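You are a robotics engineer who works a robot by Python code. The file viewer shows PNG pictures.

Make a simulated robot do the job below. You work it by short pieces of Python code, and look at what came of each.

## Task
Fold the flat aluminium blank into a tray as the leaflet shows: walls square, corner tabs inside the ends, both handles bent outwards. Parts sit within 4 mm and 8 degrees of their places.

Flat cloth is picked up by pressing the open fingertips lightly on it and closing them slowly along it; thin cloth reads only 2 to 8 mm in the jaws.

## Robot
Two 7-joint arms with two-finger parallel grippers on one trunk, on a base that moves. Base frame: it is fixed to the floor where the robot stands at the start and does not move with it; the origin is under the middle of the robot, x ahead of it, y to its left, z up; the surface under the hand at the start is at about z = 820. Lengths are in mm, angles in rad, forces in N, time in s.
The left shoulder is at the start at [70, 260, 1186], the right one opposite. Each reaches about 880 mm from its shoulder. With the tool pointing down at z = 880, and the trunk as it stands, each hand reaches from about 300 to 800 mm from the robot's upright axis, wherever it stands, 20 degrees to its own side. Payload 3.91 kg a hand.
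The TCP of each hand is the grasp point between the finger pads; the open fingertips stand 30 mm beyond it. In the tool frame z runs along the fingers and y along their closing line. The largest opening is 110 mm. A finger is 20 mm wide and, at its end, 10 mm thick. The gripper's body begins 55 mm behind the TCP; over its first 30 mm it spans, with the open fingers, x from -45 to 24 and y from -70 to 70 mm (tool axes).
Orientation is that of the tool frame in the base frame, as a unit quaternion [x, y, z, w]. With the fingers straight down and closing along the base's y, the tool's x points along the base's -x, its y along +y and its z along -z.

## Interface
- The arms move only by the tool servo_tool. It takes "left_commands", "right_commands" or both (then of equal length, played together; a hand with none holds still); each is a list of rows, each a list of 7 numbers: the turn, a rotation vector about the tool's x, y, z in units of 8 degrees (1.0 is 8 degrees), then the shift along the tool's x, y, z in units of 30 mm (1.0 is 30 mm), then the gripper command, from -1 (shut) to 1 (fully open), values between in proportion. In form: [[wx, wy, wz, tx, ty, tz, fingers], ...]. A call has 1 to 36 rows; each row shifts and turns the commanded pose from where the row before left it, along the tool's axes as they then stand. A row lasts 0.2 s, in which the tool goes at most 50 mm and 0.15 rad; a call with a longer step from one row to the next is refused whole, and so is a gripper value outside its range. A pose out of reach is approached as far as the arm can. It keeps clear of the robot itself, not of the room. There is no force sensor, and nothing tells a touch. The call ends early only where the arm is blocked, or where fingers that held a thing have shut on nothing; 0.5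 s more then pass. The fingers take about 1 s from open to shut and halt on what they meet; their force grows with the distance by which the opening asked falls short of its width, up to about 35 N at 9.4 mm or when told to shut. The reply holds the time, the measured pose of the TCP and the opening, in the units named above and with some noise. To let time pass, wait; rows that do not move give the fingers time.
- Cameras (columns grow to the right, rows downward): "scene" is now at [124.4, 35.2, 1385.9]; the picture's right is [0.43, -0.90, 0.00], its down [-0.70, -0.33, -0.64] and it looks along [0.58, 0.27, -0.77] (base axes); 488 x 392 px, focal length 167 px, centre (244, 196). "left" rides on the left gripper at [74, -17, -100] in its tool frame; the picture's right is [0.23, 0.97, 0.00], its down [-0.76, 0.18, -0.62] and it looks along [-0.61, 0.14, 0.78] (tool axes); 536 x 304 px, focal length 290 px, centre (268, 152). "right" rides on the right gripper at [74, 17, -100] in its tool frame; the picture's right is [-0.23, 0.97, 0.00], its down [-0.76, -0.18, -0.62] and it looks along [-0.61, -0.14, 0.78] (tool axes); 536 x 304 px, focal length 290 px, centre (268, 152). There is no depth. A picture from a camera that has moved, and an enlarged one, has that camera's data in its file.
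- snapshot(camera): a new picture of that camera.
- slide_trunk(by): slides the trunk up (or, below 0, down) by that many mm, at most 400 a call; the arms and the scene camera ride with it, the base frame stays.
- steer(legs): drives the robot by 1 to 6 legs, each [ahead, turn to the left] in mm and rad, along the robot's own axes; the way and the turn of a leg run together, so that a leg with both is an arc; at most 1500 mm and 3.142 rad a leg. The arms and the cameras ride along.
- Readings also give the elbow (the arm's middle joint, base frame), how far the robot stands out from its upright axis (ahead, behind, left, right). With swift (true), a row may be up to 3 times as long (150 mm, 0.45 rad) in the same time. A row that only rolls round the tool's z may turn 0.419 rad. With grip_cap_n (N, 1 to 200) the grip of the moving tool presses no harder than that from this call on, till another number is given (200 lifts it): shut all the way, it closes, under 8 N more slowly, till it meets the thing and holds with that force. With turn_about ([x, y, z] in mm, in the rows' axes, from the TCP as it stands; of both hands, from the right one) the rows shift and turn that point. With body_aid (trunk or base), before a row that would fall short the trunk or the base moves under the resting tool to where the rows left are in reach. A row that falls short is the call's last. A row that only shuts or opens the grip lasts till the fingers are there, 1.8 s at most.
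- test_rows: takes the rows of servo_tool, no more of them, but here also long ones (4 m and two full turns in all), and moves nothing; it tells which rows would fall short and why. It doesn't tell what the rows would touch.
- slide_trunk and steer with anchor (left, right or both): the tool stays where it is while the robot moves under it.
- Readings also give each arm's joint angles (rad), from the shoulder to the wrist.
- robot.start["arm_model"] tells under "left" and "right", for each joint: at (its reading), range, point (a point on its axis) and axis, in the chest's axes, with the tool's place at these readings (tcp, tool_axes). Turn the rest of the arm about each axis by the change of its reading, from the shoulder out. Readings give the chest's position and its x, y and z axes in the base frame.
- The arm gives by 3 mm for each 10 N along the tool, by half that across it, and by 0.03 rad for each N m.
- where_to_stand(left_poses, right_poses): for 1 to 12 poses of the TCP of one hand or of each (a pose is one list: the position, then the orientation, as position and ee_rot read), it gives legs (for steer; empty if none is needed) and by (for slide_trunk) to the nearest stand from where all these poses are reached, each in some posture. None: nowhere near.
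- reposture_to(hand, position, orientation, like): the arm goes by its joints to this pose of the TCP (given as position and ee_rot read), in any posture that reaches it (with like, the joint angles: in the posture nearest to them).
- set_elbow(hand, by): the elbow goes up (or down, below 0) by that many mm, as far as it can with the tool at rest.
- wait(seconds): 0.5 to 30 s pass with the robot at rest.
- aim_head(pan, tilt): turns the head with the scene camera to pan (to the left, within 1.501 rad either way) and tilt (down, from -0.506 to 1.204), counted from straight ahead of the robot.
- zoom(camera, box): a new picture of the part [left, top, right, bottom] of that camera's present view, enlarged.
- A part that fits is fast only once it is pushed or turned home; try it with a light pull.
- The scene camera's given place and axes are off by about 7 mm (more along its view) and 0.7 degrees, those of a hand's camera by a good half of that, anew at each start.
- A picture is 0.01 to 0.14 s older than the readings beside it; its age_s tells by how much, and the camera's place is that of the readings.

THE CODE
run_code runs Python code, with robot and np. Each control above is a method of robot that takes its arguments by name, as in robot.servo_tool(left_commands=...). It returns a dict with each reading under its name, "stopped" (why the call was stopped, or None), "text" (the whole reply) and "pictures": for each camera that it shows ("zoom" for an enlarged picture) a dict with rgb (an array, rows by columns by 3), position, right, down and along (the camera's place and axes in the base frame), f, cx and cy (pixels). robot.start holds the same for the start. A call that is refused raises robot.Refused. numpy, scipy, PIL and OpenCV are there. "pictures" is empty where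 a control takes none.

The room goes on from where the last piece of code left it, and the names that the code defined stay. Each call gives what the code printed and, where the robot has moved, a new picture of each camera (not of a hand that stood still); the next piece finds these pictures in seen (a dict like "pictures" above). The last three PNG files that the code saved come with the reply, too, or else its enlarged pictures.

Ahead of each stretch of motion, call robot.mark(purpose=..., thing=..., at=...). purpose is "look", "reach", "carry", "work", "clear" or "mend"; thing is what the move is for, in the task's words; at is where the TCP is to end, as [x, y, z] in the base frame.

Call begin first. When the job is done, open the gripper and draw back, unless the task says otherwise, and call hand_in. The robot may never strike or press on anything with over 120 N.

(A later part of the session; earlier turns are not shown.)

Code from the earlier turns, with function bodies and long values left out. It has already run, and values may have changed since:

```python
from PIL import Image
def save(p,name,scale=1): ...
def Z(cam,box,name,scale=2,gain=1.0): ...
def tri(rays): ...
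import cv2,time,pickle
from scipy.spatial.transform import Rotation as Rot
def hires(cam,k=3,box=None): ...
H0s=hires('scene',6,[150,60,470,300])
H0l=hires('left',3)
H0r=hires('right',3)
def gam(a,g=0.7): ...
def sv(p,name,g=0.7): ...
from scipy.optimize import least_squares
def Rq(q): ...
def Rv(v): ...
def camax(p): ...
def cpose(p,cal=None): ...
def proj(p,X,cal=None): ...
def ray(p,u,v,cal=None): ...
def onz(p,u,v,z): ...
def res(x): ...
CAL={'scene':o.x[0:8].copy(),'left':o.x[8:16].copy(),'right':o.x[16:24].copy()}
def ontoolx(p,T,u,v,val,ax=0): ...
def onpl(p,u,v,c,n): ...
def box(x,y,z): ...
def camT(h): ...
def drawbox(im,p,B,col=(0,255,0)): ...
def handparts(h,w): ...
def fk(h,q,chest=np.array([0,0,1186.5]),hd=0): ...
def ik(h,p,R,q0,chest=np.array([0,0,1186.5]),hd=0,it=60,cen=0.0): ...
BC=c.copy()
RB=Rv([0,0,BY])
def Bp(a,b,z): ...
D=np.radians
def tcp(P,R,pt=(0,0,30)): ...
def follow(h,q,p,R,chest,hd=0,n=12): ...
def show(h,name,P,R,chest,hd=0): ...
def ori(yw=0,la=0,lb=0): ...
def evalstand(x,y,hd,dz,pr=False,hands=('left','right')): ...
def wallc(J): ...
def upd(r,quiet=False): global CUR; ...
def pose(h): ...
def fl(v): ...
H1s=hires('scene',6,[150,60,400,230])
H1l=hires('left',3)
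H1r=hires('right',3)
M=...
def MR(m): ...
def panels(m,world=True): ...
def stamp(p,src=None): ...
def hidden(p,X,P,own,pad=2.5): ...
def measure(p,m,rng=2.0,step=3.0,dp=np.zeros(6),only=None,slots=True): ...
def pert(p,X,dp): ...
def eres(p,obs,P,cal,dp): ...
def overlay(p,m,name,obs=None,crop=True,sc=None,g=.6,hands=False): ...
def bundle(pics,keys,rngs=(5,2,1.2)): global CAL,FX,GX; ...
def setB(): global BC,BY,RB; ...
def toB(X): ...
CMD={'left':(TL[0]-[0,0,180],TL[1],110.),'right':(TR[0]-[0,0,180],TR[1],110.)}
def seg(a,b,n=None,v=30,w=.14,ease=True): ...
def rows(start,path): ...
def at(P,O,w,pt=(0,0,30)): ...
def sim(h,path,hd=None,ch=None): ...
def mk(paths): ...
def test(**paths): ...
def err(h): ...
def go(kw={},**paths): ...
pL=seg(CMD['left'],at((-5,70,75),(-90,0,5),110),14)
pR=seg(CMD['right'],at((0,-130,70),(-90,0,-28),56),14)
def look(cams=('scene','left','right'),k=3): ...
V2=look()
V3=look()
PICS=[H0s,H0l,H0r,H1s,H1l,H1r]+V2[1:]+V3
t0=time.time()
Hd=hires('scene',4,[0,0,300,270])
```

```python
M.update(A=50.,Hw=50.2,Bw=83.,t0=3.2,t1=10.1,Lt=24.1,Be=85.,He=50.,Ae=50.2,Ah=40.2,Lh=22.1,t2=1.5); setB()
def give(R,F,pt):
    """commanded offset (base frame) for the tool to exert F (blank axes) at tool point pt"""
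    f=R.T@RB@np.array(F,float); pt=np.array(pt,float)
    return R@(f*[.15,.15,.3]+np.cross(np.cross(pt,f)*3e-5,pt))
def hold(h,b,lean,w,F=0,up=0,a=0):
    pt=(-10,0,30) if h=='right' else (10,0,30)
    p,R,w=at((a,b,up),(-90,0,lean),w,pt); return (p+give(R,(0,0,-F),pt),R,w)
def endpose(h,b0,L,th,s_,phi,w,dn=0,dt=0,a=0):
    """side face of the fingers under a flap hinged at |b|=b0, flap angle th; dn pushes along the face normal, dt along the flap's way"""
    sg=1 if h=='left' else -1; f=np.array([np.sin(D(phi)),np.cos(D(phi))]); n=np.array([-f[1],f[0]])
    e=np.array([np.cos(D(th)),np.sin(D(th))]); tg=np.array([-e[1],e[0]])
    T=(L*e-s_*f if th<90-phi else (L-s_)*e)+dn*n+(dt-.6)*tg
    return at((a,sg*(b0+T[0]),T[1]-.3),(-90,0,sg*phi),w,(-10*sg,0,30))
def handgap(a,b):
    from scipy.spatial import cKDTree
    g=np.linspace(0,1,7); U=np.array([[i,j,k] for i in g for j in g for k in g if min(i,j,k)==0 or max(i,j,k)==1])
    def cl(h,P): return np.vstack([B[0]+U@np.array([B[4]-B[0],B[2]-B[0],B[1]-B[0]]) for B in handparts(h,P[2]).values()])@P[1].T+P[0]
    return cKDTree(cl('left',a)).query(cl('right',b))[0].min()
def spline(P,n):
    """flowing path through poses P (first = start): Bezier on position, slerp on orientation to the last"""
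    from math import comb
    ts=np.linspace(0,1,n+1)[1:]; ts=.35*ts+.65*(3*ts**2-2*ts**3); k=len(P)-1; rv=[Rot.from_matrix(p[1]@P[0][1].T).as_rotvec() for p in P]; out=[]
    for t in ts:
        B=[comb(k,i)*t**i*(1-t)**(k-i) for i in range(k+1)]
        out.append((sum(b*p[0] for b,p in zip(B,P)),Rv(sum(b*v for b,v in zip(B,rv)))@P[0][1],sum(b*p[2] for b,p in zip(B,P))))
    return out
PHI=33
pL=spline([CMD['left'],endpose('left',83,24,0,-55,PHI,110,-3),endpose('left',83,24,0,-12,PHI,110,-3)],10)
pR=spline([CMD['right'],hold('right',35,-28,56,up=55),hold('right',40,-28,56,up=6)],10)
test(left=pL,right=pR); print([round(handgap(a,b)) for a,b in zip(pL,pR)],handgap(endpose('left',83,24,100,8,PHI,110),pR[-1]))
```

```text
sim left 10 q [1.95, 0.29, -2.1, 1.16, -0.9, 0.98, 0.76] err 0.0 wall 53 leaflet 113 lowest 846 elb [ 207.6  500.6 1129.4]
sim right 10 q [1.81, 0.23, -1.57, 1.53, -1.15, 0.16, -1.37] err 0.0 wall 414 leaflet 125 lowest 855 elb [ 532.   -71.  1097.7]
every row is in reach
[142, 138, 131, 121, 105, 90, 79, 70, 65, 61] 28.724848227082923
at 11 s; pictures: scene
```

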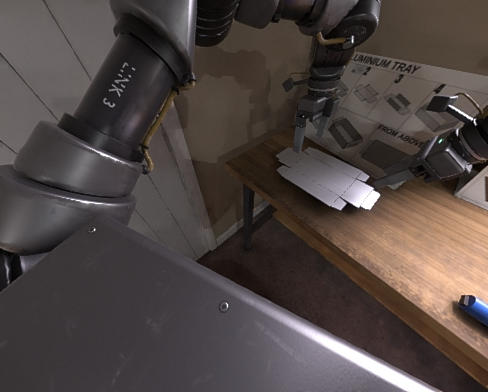

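```python
robot.mark(purpose='reach',thing='left corner tabs',at=fl(pL[-1][0]))
go(left=pL,right=pR)
V4=look()
PICS+=V4
bundle(PICS,['x','y','z','yaw'],rngs=(2.5,1.2)); setB()
for p,n in zip(V4,'abc'): overlay(p,M,n+'.png',crop=False,hands=True,g=.5)
```

```text
left [491.7, 392.6, 877.0] w 109.8 q [1.946, 0.278, -2.091, 1.143, -0.916, 0.988, 0.745] elb [205.5, 500.7, 1128.8]
right [505.1, 289.0, 886.2] w 55.3 q [1.838, 0.237, -1.606, 1.548, -1.112, 0.175, -1.353] elb [531.7, -75.0, 1103.5]
t 13.8 [-1.9, 0.9, 0.494] [0.1, 0.8, 1007.3] [718.0, 284.0, 422.0, 381.0]
 off left [-1.  -1.1  0.4] [-0.2  0.2 -0.2]
 off right [ 0.4  0.5 -0.3] [ 0.  -0.2  0.2]
2.5 145.8 2611
1.2 138.6 2658
{'x': (508.73, 0.21), 'y': (253.99, 0.21), 'z': (848.6, 0.58), 'yaw': (6.65, 0.06)}
{'scene': [-1.9976, 11.9872, -4.2929, 0.0069, -0.003, 0.0045, 0.0, 0.0009], 'left': [-7.9403, -1.3285, 8.4481, 0.0015, -0.0017, -0.0006, 0.0, -0.0009], 'right': [-4.8046, 2.8686, 7.2581, -0.0051, -0.0041, -0.0069, 0.0, 0.0016]}
mat z [818.7 817.1 820.6]
[[-0.2, 0.2, 0.3], [0.2, 0.0, 0.3], [-0.0, 0.2, -0.0], [-0.1, -0.1, 0.1], [-0.0, -0.1, 0.6], [0.3, -0.1, 0.1], [-0.2, -1.0, -0.6], [-0.2, 0.0, 0.1], [-0.1, 0.1, -0.2], [1.0, 0.6, -0.5], [0.1, 0.2, -0.2], [-0.0, 0.2, -0.2], [0.1, 0.3, -0.2], [-0.9, -0.5, 0.4]]
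at 14 s; pictures: scene, right, left, a.png, b.png, c.png
```

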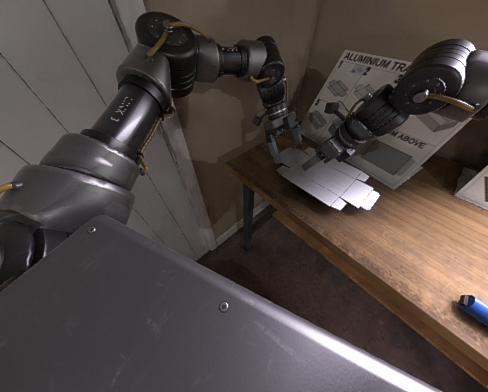

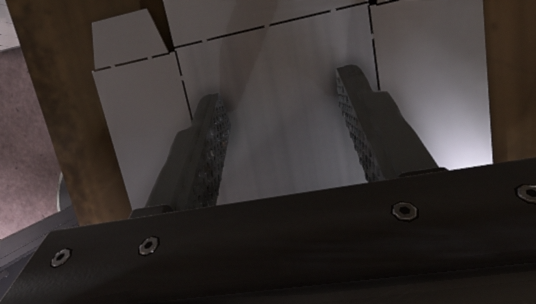

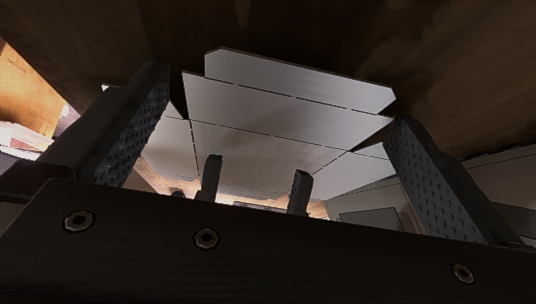

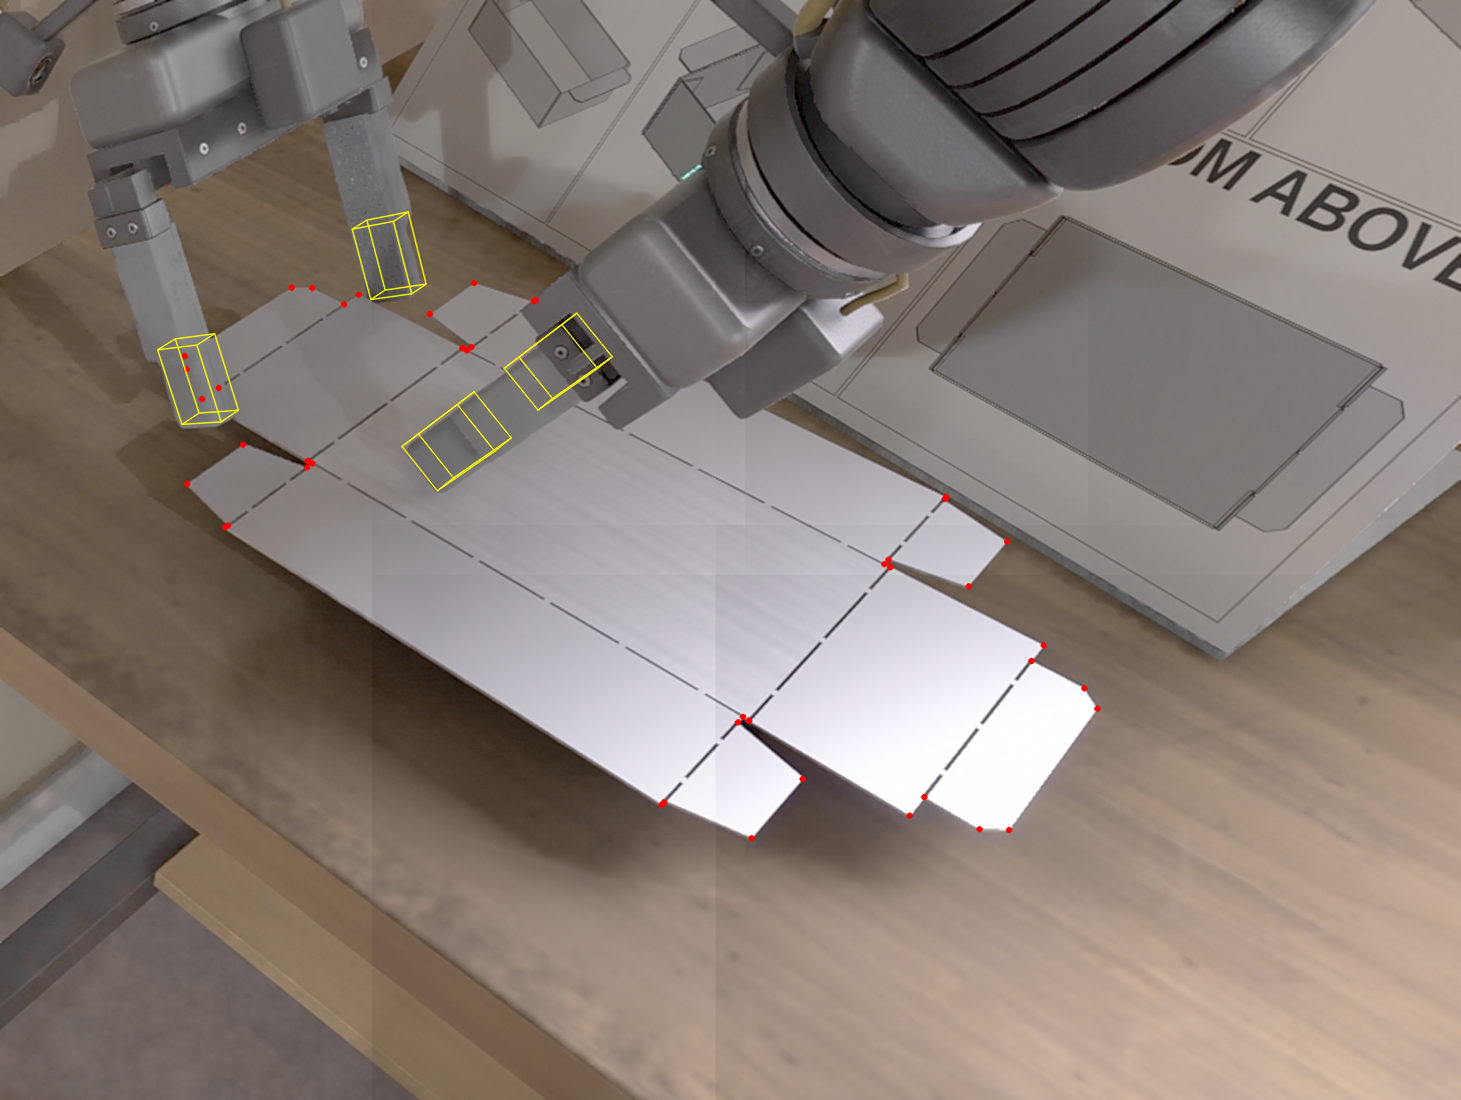

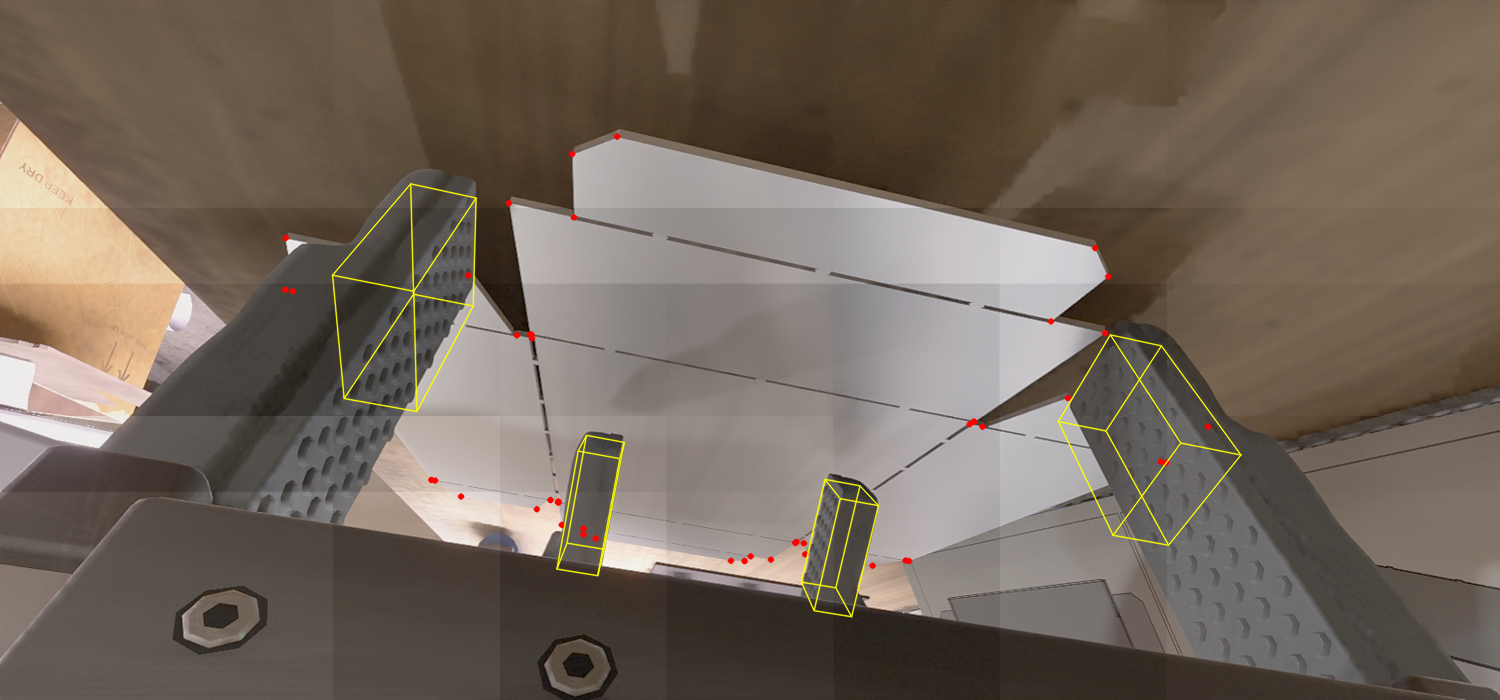

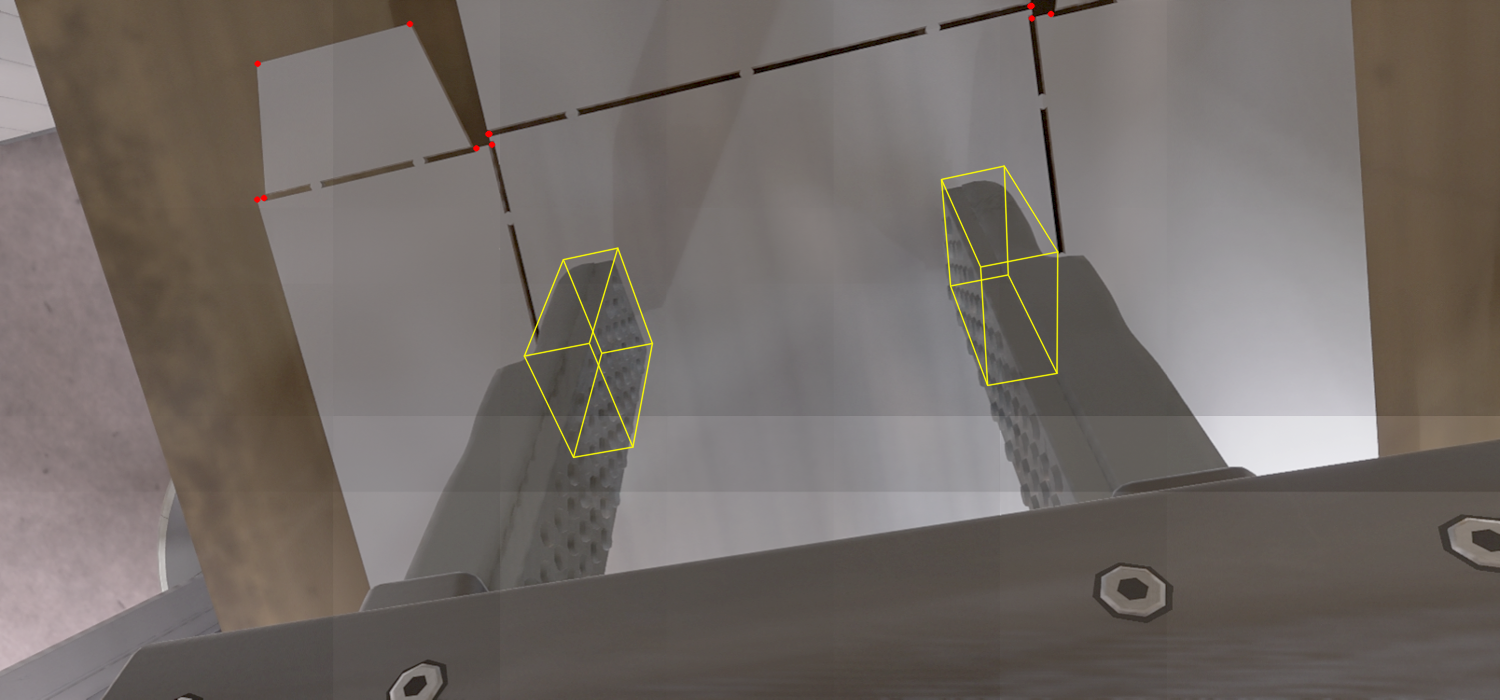

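```python
def vpose(p):
    h=p['cam']; sg=1 if h=='right' else -1; R=p['A']@camT(h)[1].T; t=np.array(p['position'])-R@[73.6,17.1*sg,-100.1]
    dp=p['dp']; o=p['hands'][h][0]; Q=Rv(dp[3:]).T
    return Q@(t-o-dp[:3])+o,Q@R
def voff(V):
    for p in V:
        if p['cam']!='scene':
            t,R=vpose(p); h=p['cam']; print(' seen off',h,(t-CMD[h][0])@RB,np.round(np.degrees(Rot.from_matrix(R@CMD[h][1].T).as_rotvec()@RB),2).tolist())
def fit(V,keys,rngs=(3,1.5,1.0),pr=True,only=None):
    for rng in rngs:
        for p in V: p.setdefault('dp',np.zeros(6)); p['obs']=measure(p,M,rng,step=2.5,dp=p['dp'],only=only)
        nk=len(keys); m0=np.array([M[k] for k in keys])
        def res(x):
            m=dict(M); m.update(zip(keys,x[:nk])); P=panels(m); R=[(x[:nk]-m0)/30]
            for p,d in zip(V,x[nk:].reshape(-1,6)): R+=[eres(p,p['obs'],P,CAL,d)*.5,d/(np.array([.25]*3+[.0004]*3) if p['cam']=='scene' else np.array([.7]*3+[.0015]*3))]
            return np.concatenate(R)
        oo=least_squares(res,np.r_[m0,np.concatenate([p['dp'] for p in V])],x_scale='jac',max_nfev=20)
        M.update(zip(keys,oo.x[:nk]))
        for p,d in zip(V,oo.x[nk:].reshape(-1,6)): p['dp']=d
    sd=np.sqrt(np.diag(np.linalg.pinv(oo.jac.T@oo.jac)))
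    if pr: print('fit',round(oo.cost,1),len(oo.fun),{k:(round(float(M[k]),1),round(float(d),1)) for k,d in zip(keys,sd)}); voff(V)
def showV(V,**k):
    for p,n in zip(V,'abc'):
        if p['cam']!='scene' and 'dp' in p and not p.get('fixed'): pass
        overlay(p,M,n+'.png',p.get('obs'),crop=False,g=.5,**k)
fit(V4,[])
F_H=32
pR=seg(CMD['right'],hold('right',40,-28,56,up=0),2,ease=False); pR+=seg(pR[-1],hold('right',40,-28,56,F=F_H),3,ease=False)
pL=seg(CMD['left'],endpose('left',83,24,0,10,PHI,110,-2),5)
robot.mark(purpose='work',thing='aluminium blank (hold it down)',at=fl(hold('right',40,-28,56)[0]))
go(left=pL,right=pR)
V5=look(); fit(V5,['x','y','z','yaw','ra','rb']); showV(V5)
t_,R_=vpose(V5[2]); print('contact',toB(t_+R_@[-10,0,30]))
```

```text
fit 33.3 1172 {}
 seen off left [-1.4  0.3 -1.1] [-0.19, 0.37, -0.02]
 seen off right [ 0.3 -0.9  0.4] [0.11, -0.1, 0.14]
left [492.6, 380.6, 857.9] w 109.8 q [1.908, 0.276, -2.063, 1.162, -0.902, 0.935, 0.764] elb [213.5, 498.3, 1117.7]
right [505.5, 287.0, 882.0] w 54.8 q [1.824, 0.243, -1.607, 1.548, -1.1, 0.162, -1.36] elb [532.6, -73.3, 1097.3]
t 15.8 [-1.9, 0.9, 0.494] [-1.7, -2.2, 1006.6] [713.0, 284.0, 420.0, 384.0]
 off left [-1.4 -0.3 -0. ] [-0.2  0.2 -0.2]
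 off right [ 0.6 -3.4 10.8] [ 0.6 -0.1  0.2]
fit 28.9 988 {'x': (509.0, 0.3), 'y': (254.0, 0.3), 'z': (848.2, 0.3), 'yaw': (6.7, 0.0), 'ra': (-0.0, 0.0), 'rb': (-0.0, 0.0)}
 seen off left [-0.7  0.6 -0.8] [-0.1, 0.22, 0.02]
 seen off right [ 1.3 -3.4 10.7] [0.61, -0.15, 0.08]
contact [ 1.3 38.7  2.2]
at 16 s; pictures: scene, right, left, a.png, b.png, c.png
```

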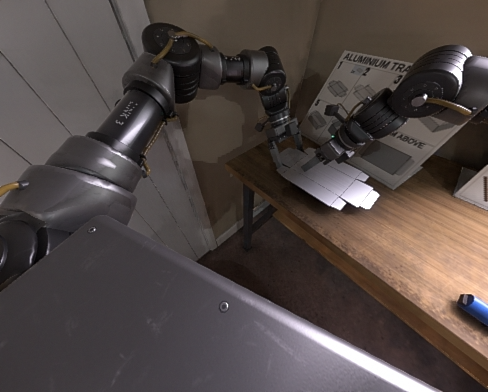

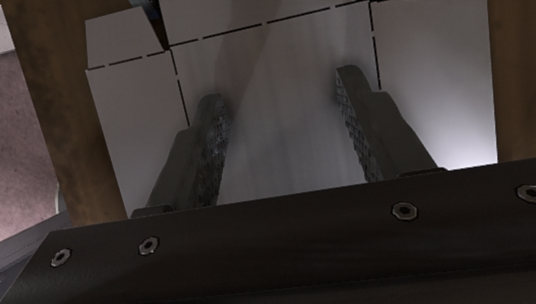

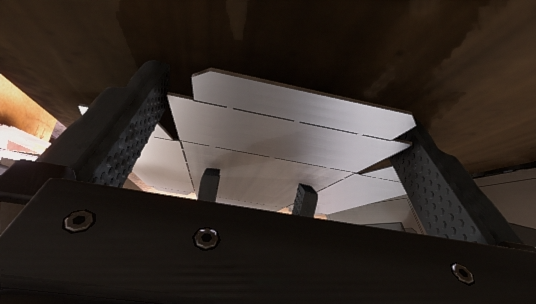

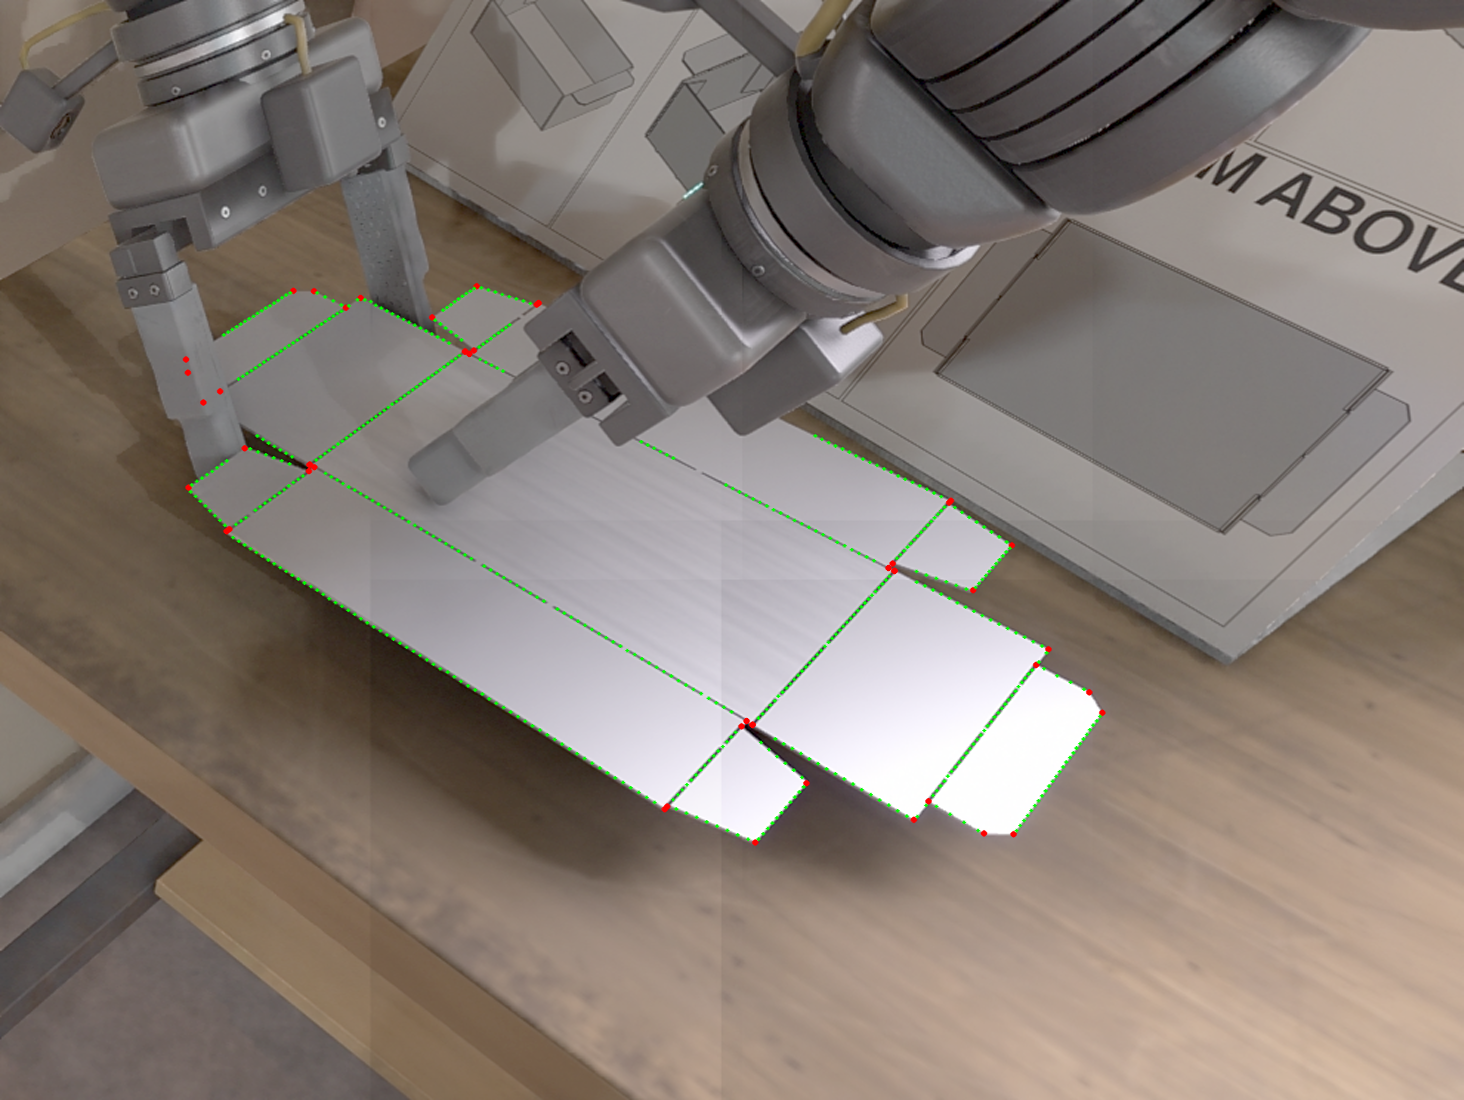

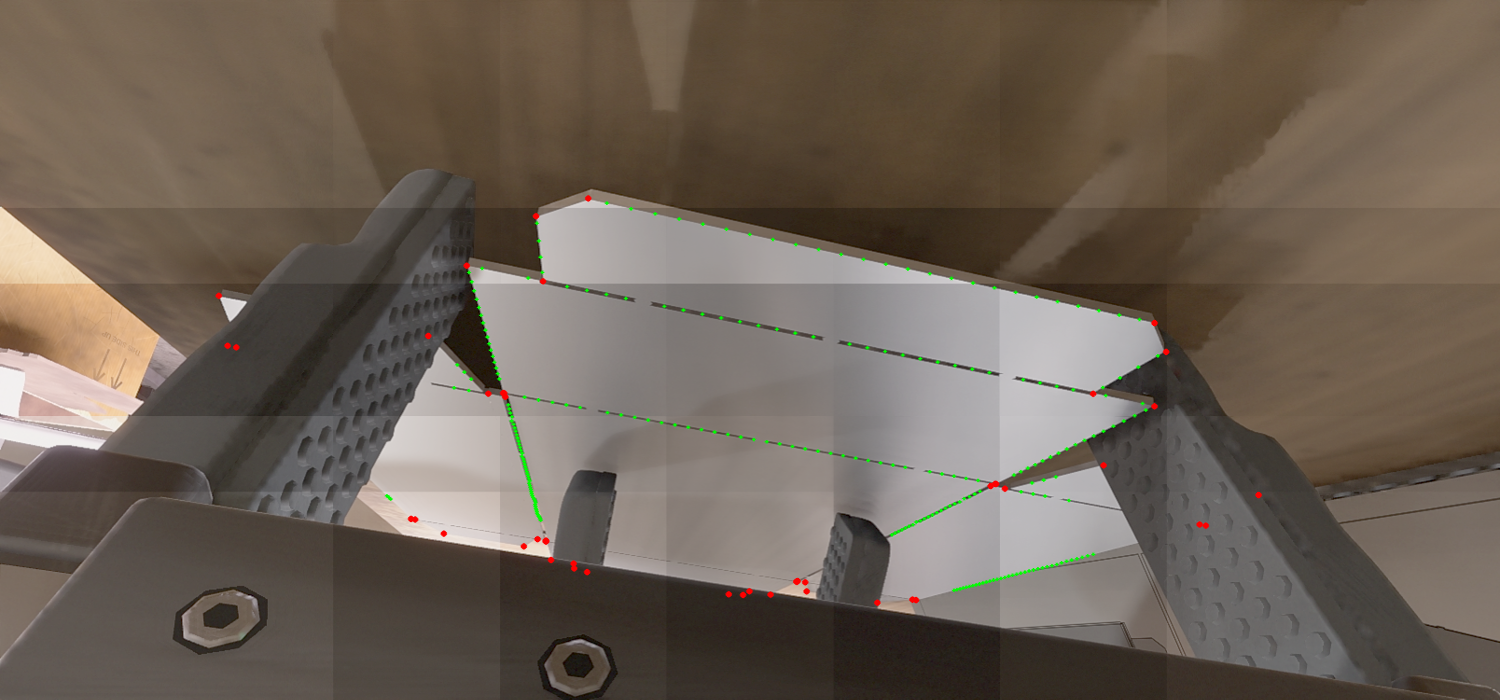

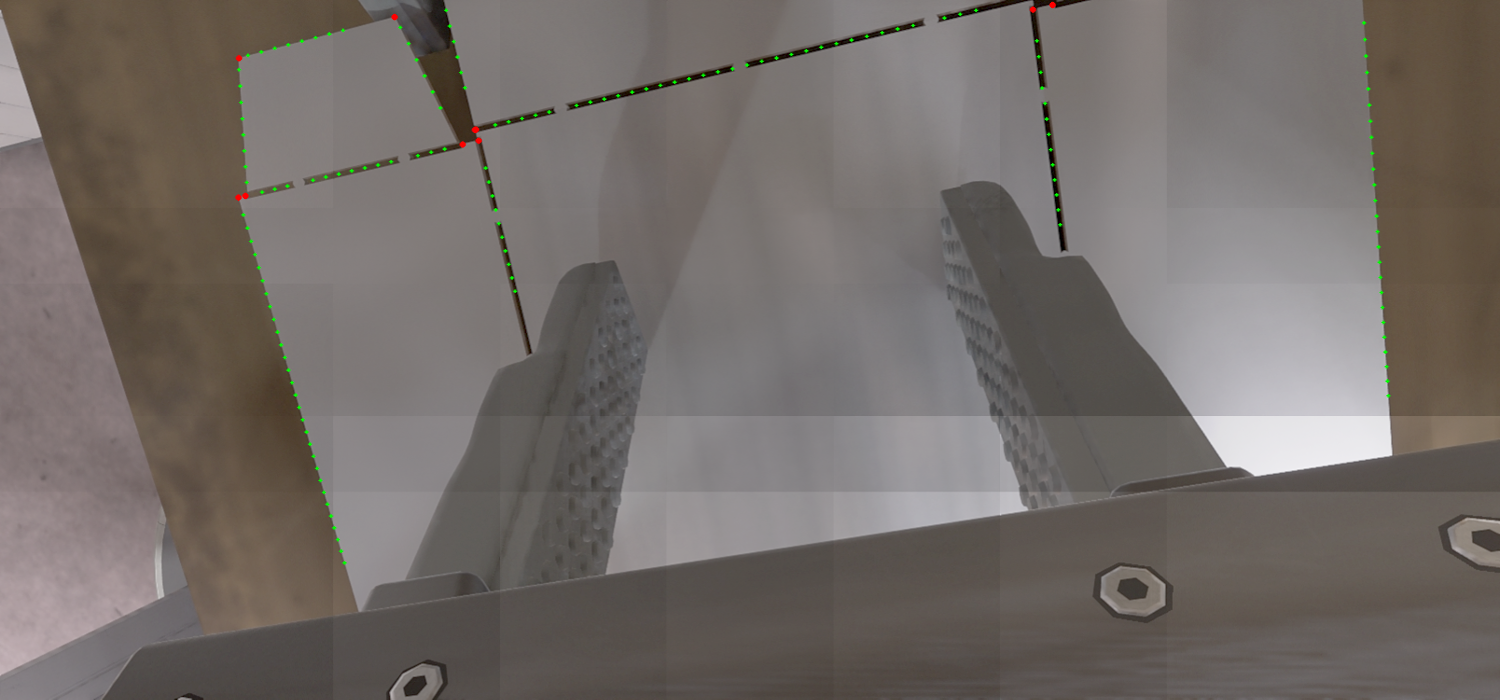

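```python
TIP=31.5
M.update(ra=0.,rb=0.,z=848.6,x=508.8,y=254.0); setB()
def hold(h,b,lean,w,F=0,up=0,a=0):
    pt=(-10,0,TIP+.5) if h=='right' else (10,0,TIP+.5)
    p,R,w=at((a,b,up),(-90,0,lean),w,pt); return (p+give(R,(0,0,-F),pt),R,w)
def endpose(h,b0,L,th,s_,phi,w,dn=0,dt=0,a=0,yw=0):
    sg=1 if h=='left' else -1; f=np.array([np.sin(D(phi)),np.cos(D(phi))]); n=np.array([-f[1],f[0]])
    e=np.array([np.cos(D(th)),np.sin(D(th))]); tg=np.array([-e[1],e[0]])
    T=(L*e-s_*f if th<90-phi else (L-s_)*e)+dn*n+(dt-.6)*tg
    R=Rv([0,0,D(yw)])@ori(-90,0,sg*phi); return (tcp(Bp(a,sg*(b0+T[0]),T[1]-.3),R,(-10*sg,0,TIP)),R,w)
def rebias(h,d,r=(0,0,0)):
    p,R,w=CMD[h]; CMD[h]=(p+RB@np.array(d,float),Rv(RB@D(np.array(r,float)))@R,w)
rebias('left',(-1.1,0,-.4),(-.17,.25,-.05))
pL=[endpose('left',83,24,0,11,PHI,110,0),endpose('left',83,24,2,10.5,PHI,110,1)]+[endpose('left',83,24,th,10,PHI,110,1,min(2,th/8)) for th in (8,15,22,30,38,45)]
robot.mark(purpose='work',thing='left corner tabs',at=fl(endpose('left',83,24,95,8,PHI,110)[0]))
go(left=pL)
V6=look(); M.update(tFL=42.,tNL=42.); fit(V6,['x','y','z','yaw','ra','rb','tFL','tNL','wN','wF'],rngs=(4,2,1)); showV(V6)
```

```text
left [494.5, 374.0, 878.3] w 109.4 q [1.941, 0.265, -2.046, 1.173, -0.929, 0.932, 0.787] elb [212.7, 496.9, 1128.6]
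right [505.5, 287.1, 882.0] w 54.8 q [1.826, 0.241, -1.607, 1.55, -1.103, 0.164, -1.358] elb [532.6, -76.4, 1099.5]
t 17.8 [-1.9, 0.9, 0.494] [-0.6, -0.3, 1006.6] [709.0, 284.0, 416.0, 383.0]
 off left [-0.3  2.6 -1.1] [ 0.7 -0.1  0.3]
 off right [ 0.6 -3.3 10.8] [ 0.4 -0.1  0.2]
fit 29.0 1066 {'x': (509.0, 0.3), 'y': (253.9, 0.3), 'z': (848.2, 0.3), 'yaw': (6.6, 0.0), 'ra': (-0.0, 0.0), 'rb': (0.1, 0.1), 'tFL': (37.5, 1.0), 'tNL': (36.2, 0.9), 'wN': (-0.1, 0.2), 'wF': (0.3, 0.1)}
 seen off left [ 0.1  3.4 -3. ] [0.59, 0.02, 0.43]
 seen off right [ 1.4 -3.3 10.5] [0.41, -0.02, 0.08]
at 18 s; pictures: scene, left, a.png, b.png, c.png
```

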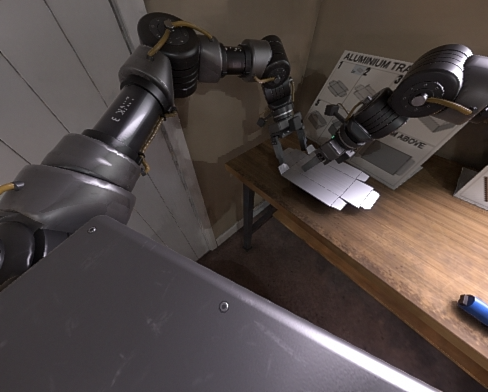

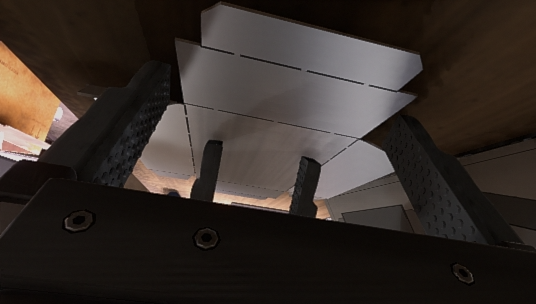

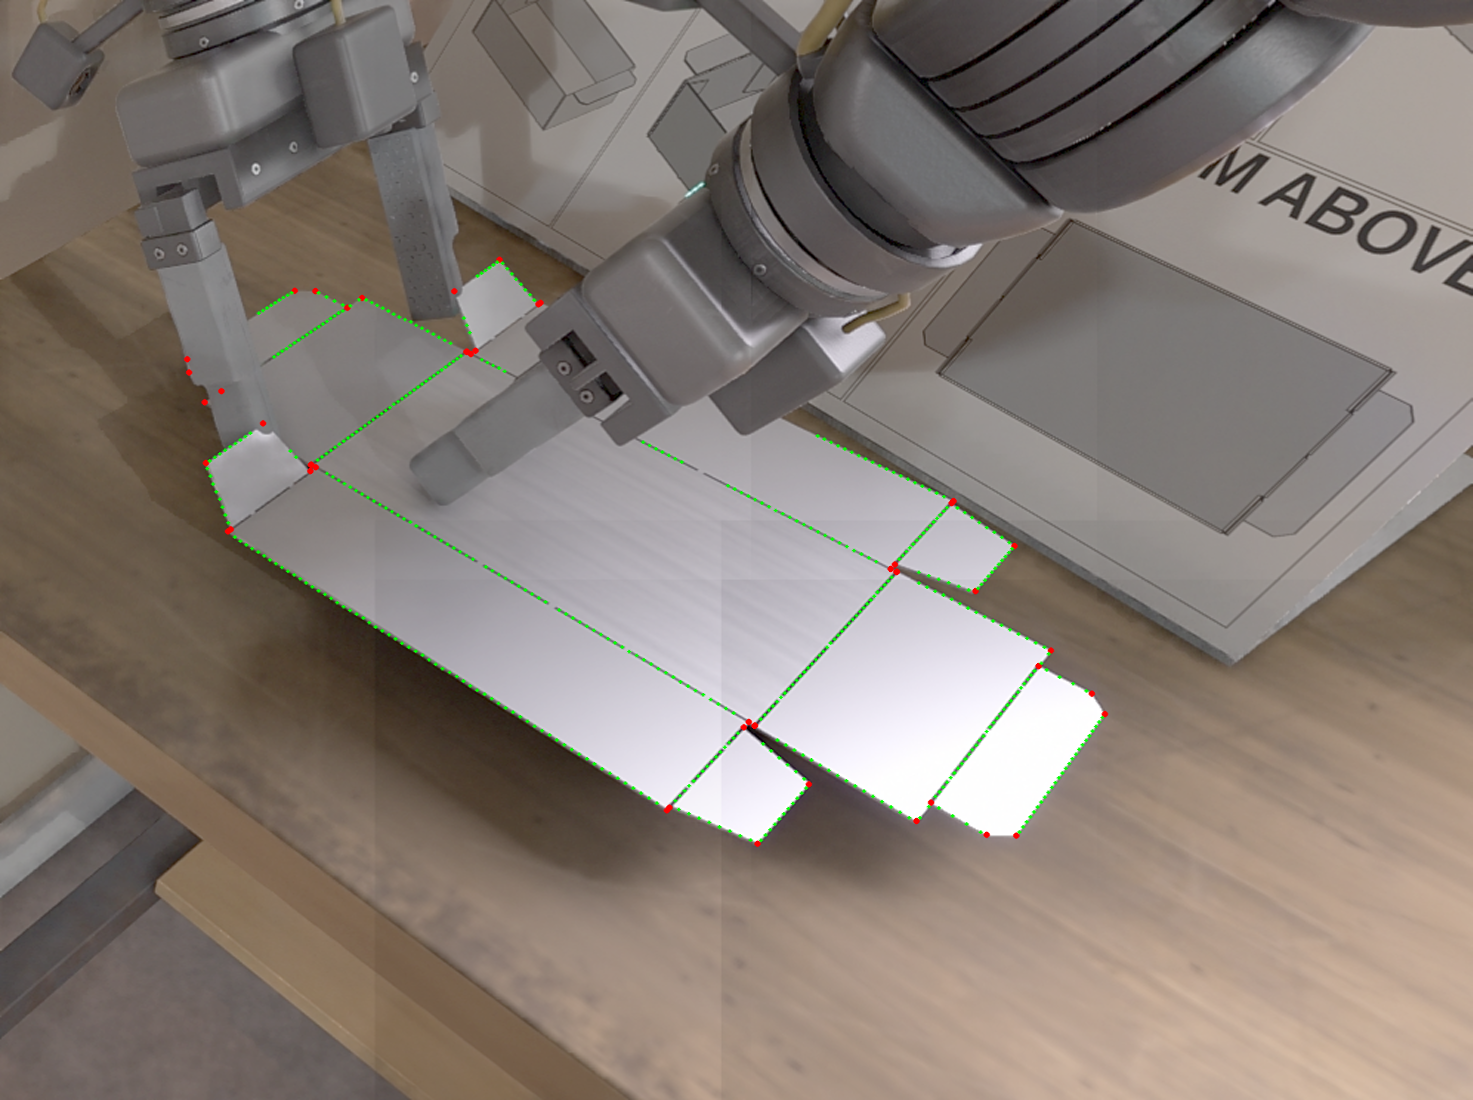

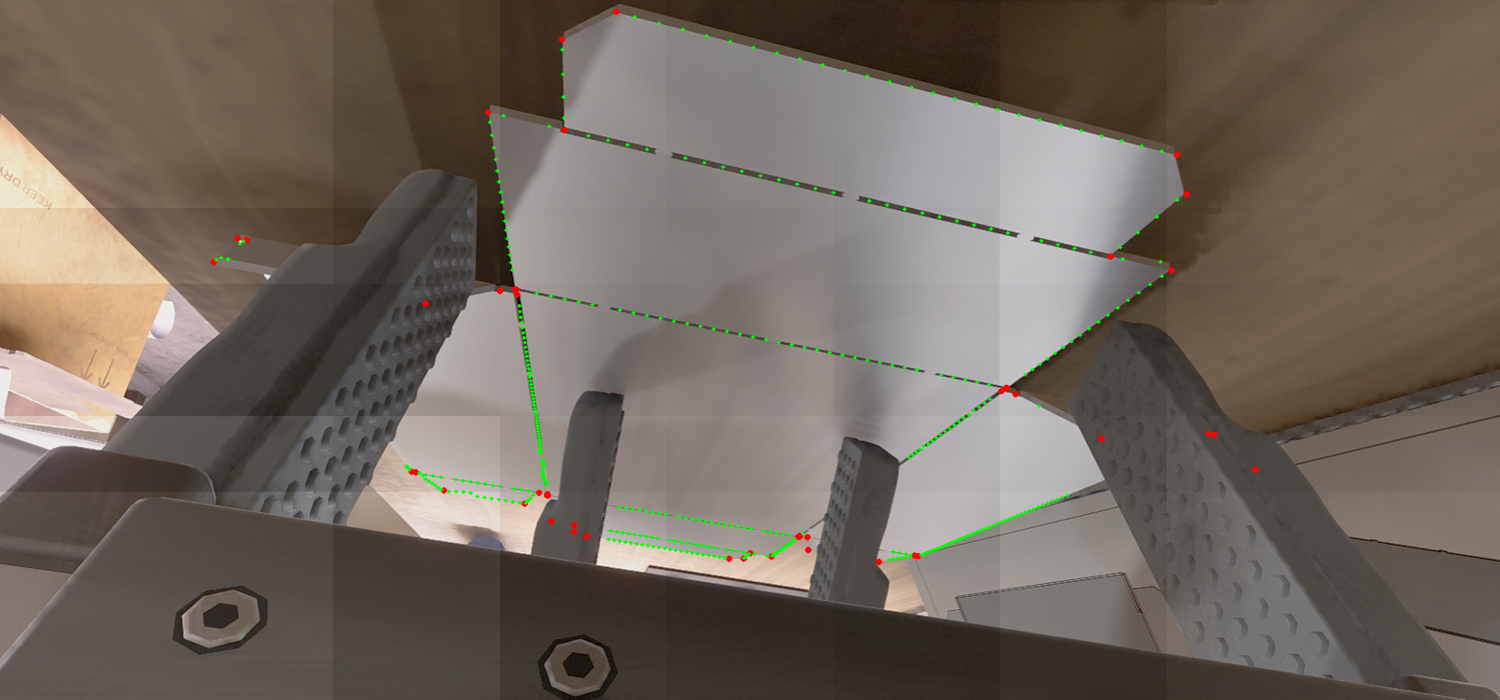

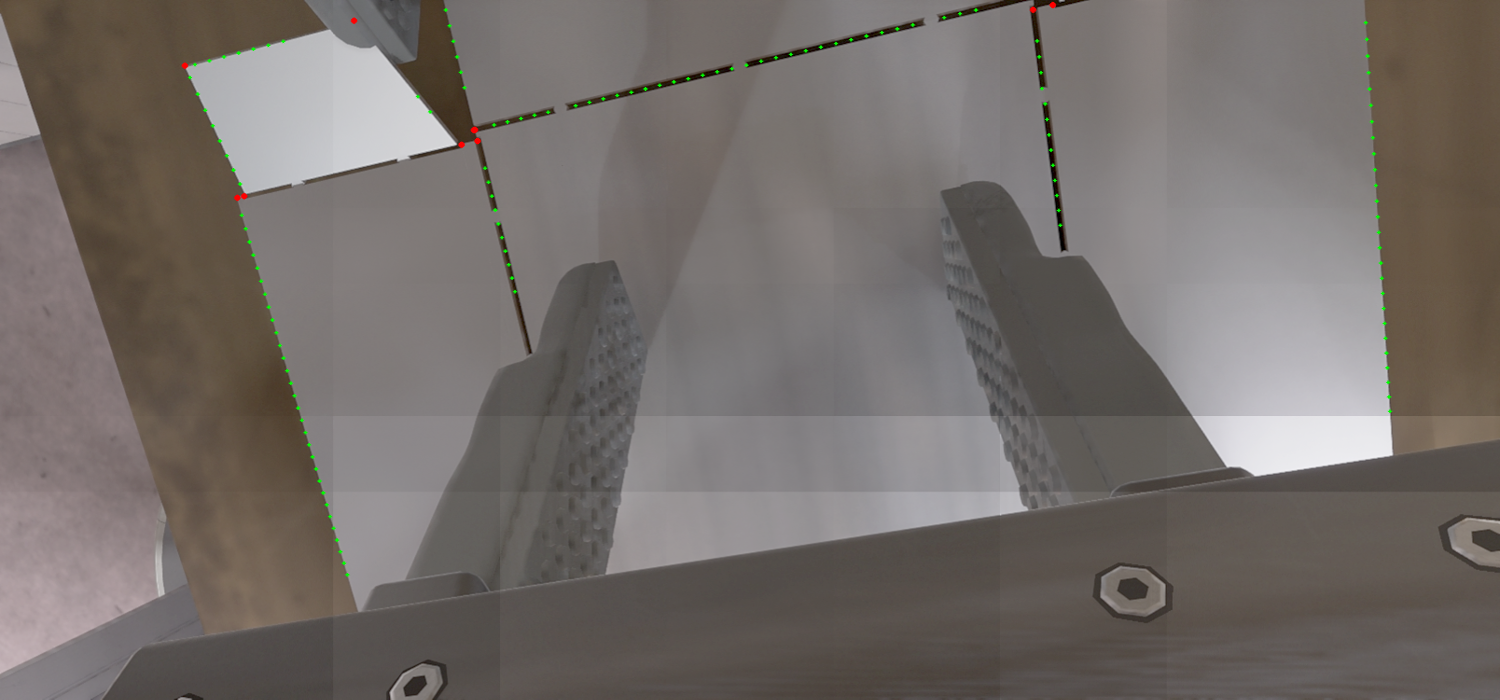

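```python
def closeup(cam,X,half=20,k=6,size=700,g=.5):
    b=dict(robot.snapshot(camera=cam)['pictures'][cam],cam=cam); u=proj(b,X)[0]; zc=(X-b['position'])@b['along']; r_=half*b['f']/zc
    q=hires(cam,k,[u[0]-r_,u[1]-r_,u[0]+r_,u[1]+r_]); a=gam(q['rgb'],g).astype(float); lo,hi=np.percentile(a,[.5,99.8]); a=np.clip((a-lo)/(hi-lo)*255,0,255).astype(np.uint8)
    s_=size/max(a.shape[:2]); out=np.zeros((size,size,3),np.uint8); a=cv2.resize(a,None,fx=s_,fy=s_,interpolation=cv2.INTER_CUBIC)[:size,:size]; out[:a.shape[0],:a.shape[1]]=a; return out
Image.fromarray(np.hstack([closeup('scene',Bp(-62,100,12),25),closeup('scene',Bp(62,100,12),25)])).save('a.png')
Image.fromarray(np.hstack([closeup('right',Bp(-62,90,12),20),closeup('left',Bp(-58,100,8),20)])).save('b.png')
t_,R_=vpose(V6[1]); P=panels(M)
for n in ('tNL','tFL'): print(n,(P[n]-t_)@R_)
print(toB(t_+R_@[-10,-55,30]),toB(t_+R_@[-10,55,30]))
```

```text
tNL [[-17.3 -53.4  44.3]
 [ -8.4 -60.1  21.8]
 [ -8.2 -92.1  21.7]
 [-17.  -98.9  44.1]]
tFL [[-17.9  53.   44.8]
 [ -9.7  60.   22.2]
 [-10.   92.   22.2]
 [-18.3  98.5  44.9]]
[-54.7  96.7   7.9] [55.3 97.5  7.8]
at 18 s; pictures: a.png, b.png
```

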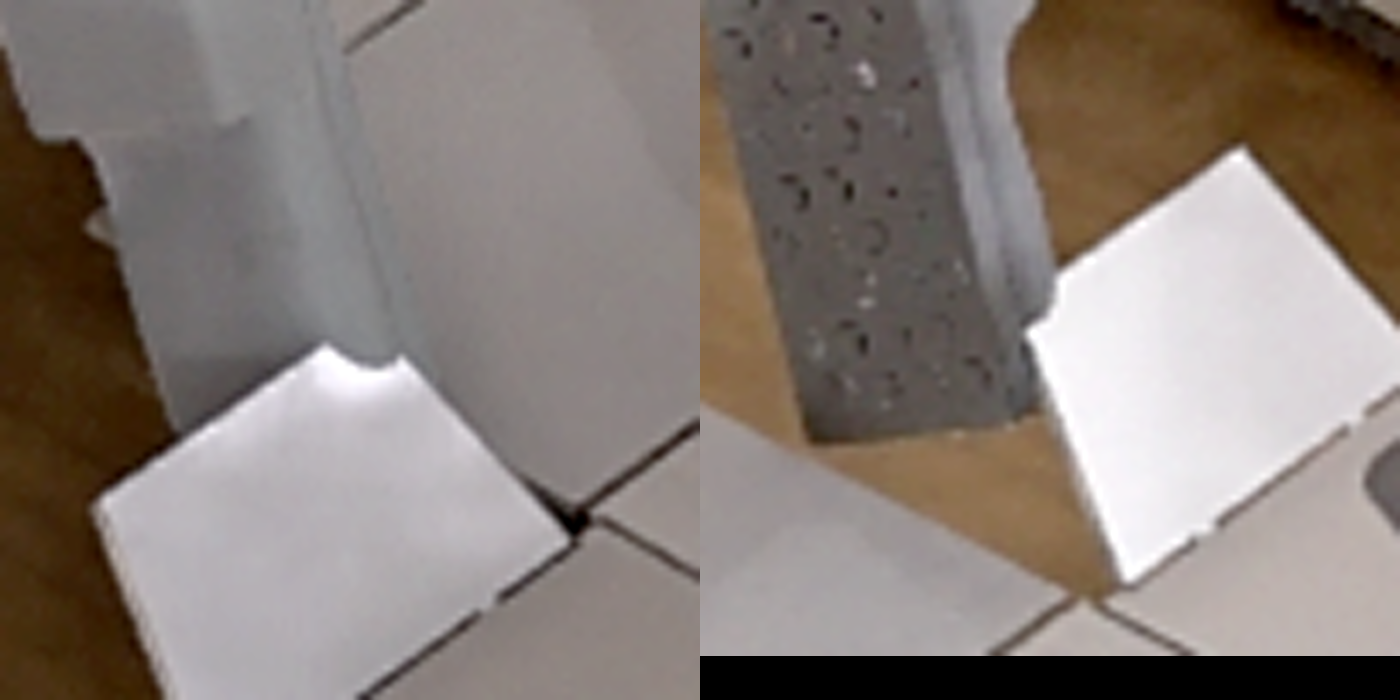

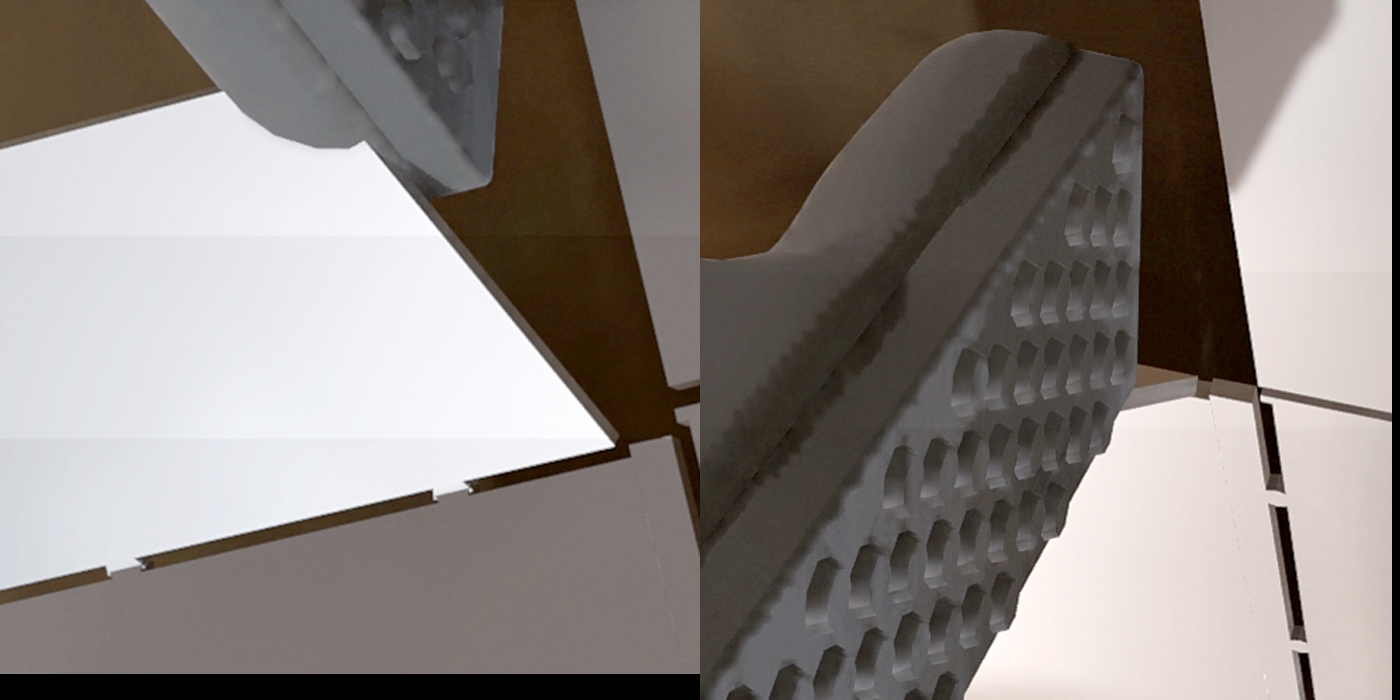

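```python
pL=[endpose('left',83,24,th,10.5,PHI,110,dn,dt) for th,dn,dt in ((50,.7,3),(56,.3,4),(63,0,5),(70,0,5.5),(77,0,6),(83,0,6),(88,0,6))]
go(left=pL)
V7=look(); M.update(tFL=82.,tNL=82.); fit(V7,['x','y','z','yaw','ra','rb','tFL','tNL','wN','wF'],rngs=(4,2,1)); showV(V7)
t_,R_=vpose(V7[1]); print(toB(t_+R_@[-10,-55,30]),toB(t_+R_@[-10,55,30]))
```

```text
left [496.6, 361.3, 886.2] w 109.8 q [1.948, 0.255, -2.018, 1.187, -0.937, 0.922, 0.815] elb [213.9, 489.9, 1131.5]
right [505.4, 287.0, 882.0] w 54.8 q [1.826, 0.241, -1.607, 1.548, -1.101, 0.166, -1.36] elb [532.6, -76.4, 1099.5]
t 19.8 [-1.9, 0.9, 0.494] [-1.1, -0.3, 1006.6] [703.0, 284.0, 411.0, 383.0]
 off left [0.3 4.4 3.2] [ 0.5 -0.1  0.3]
 off right [ 0.5 -3.4 10.8] [ 0.5 -0.2  0.2]
fit 33.0 1026 {'x': (508.9, 0.3), 'y': (253.8, 0.3), 'z': (848.2, 0.3), 'yaw': (6.7, 0.0), 'ra': (-0.0, 0.0), 'rb': (0.1, 0.1), 'tFL': (91.8, 0.6), 'tNL': (89.4, 0.4), 'wN': (-1.0, 0.2), 'wF': (-0.1, 0.2)}
 seen off left [0.  4.  1.7] [0.5, 0.01, 0.39]
 seen off right [ 1.2 -3.5 10.6] [0.41, -0.07, 0.13]
[-54.8  82.7  16.1] [55.2 83.5 16.1]
at 20 s; pictures: scene, left, a.png, b.png, c.png
```

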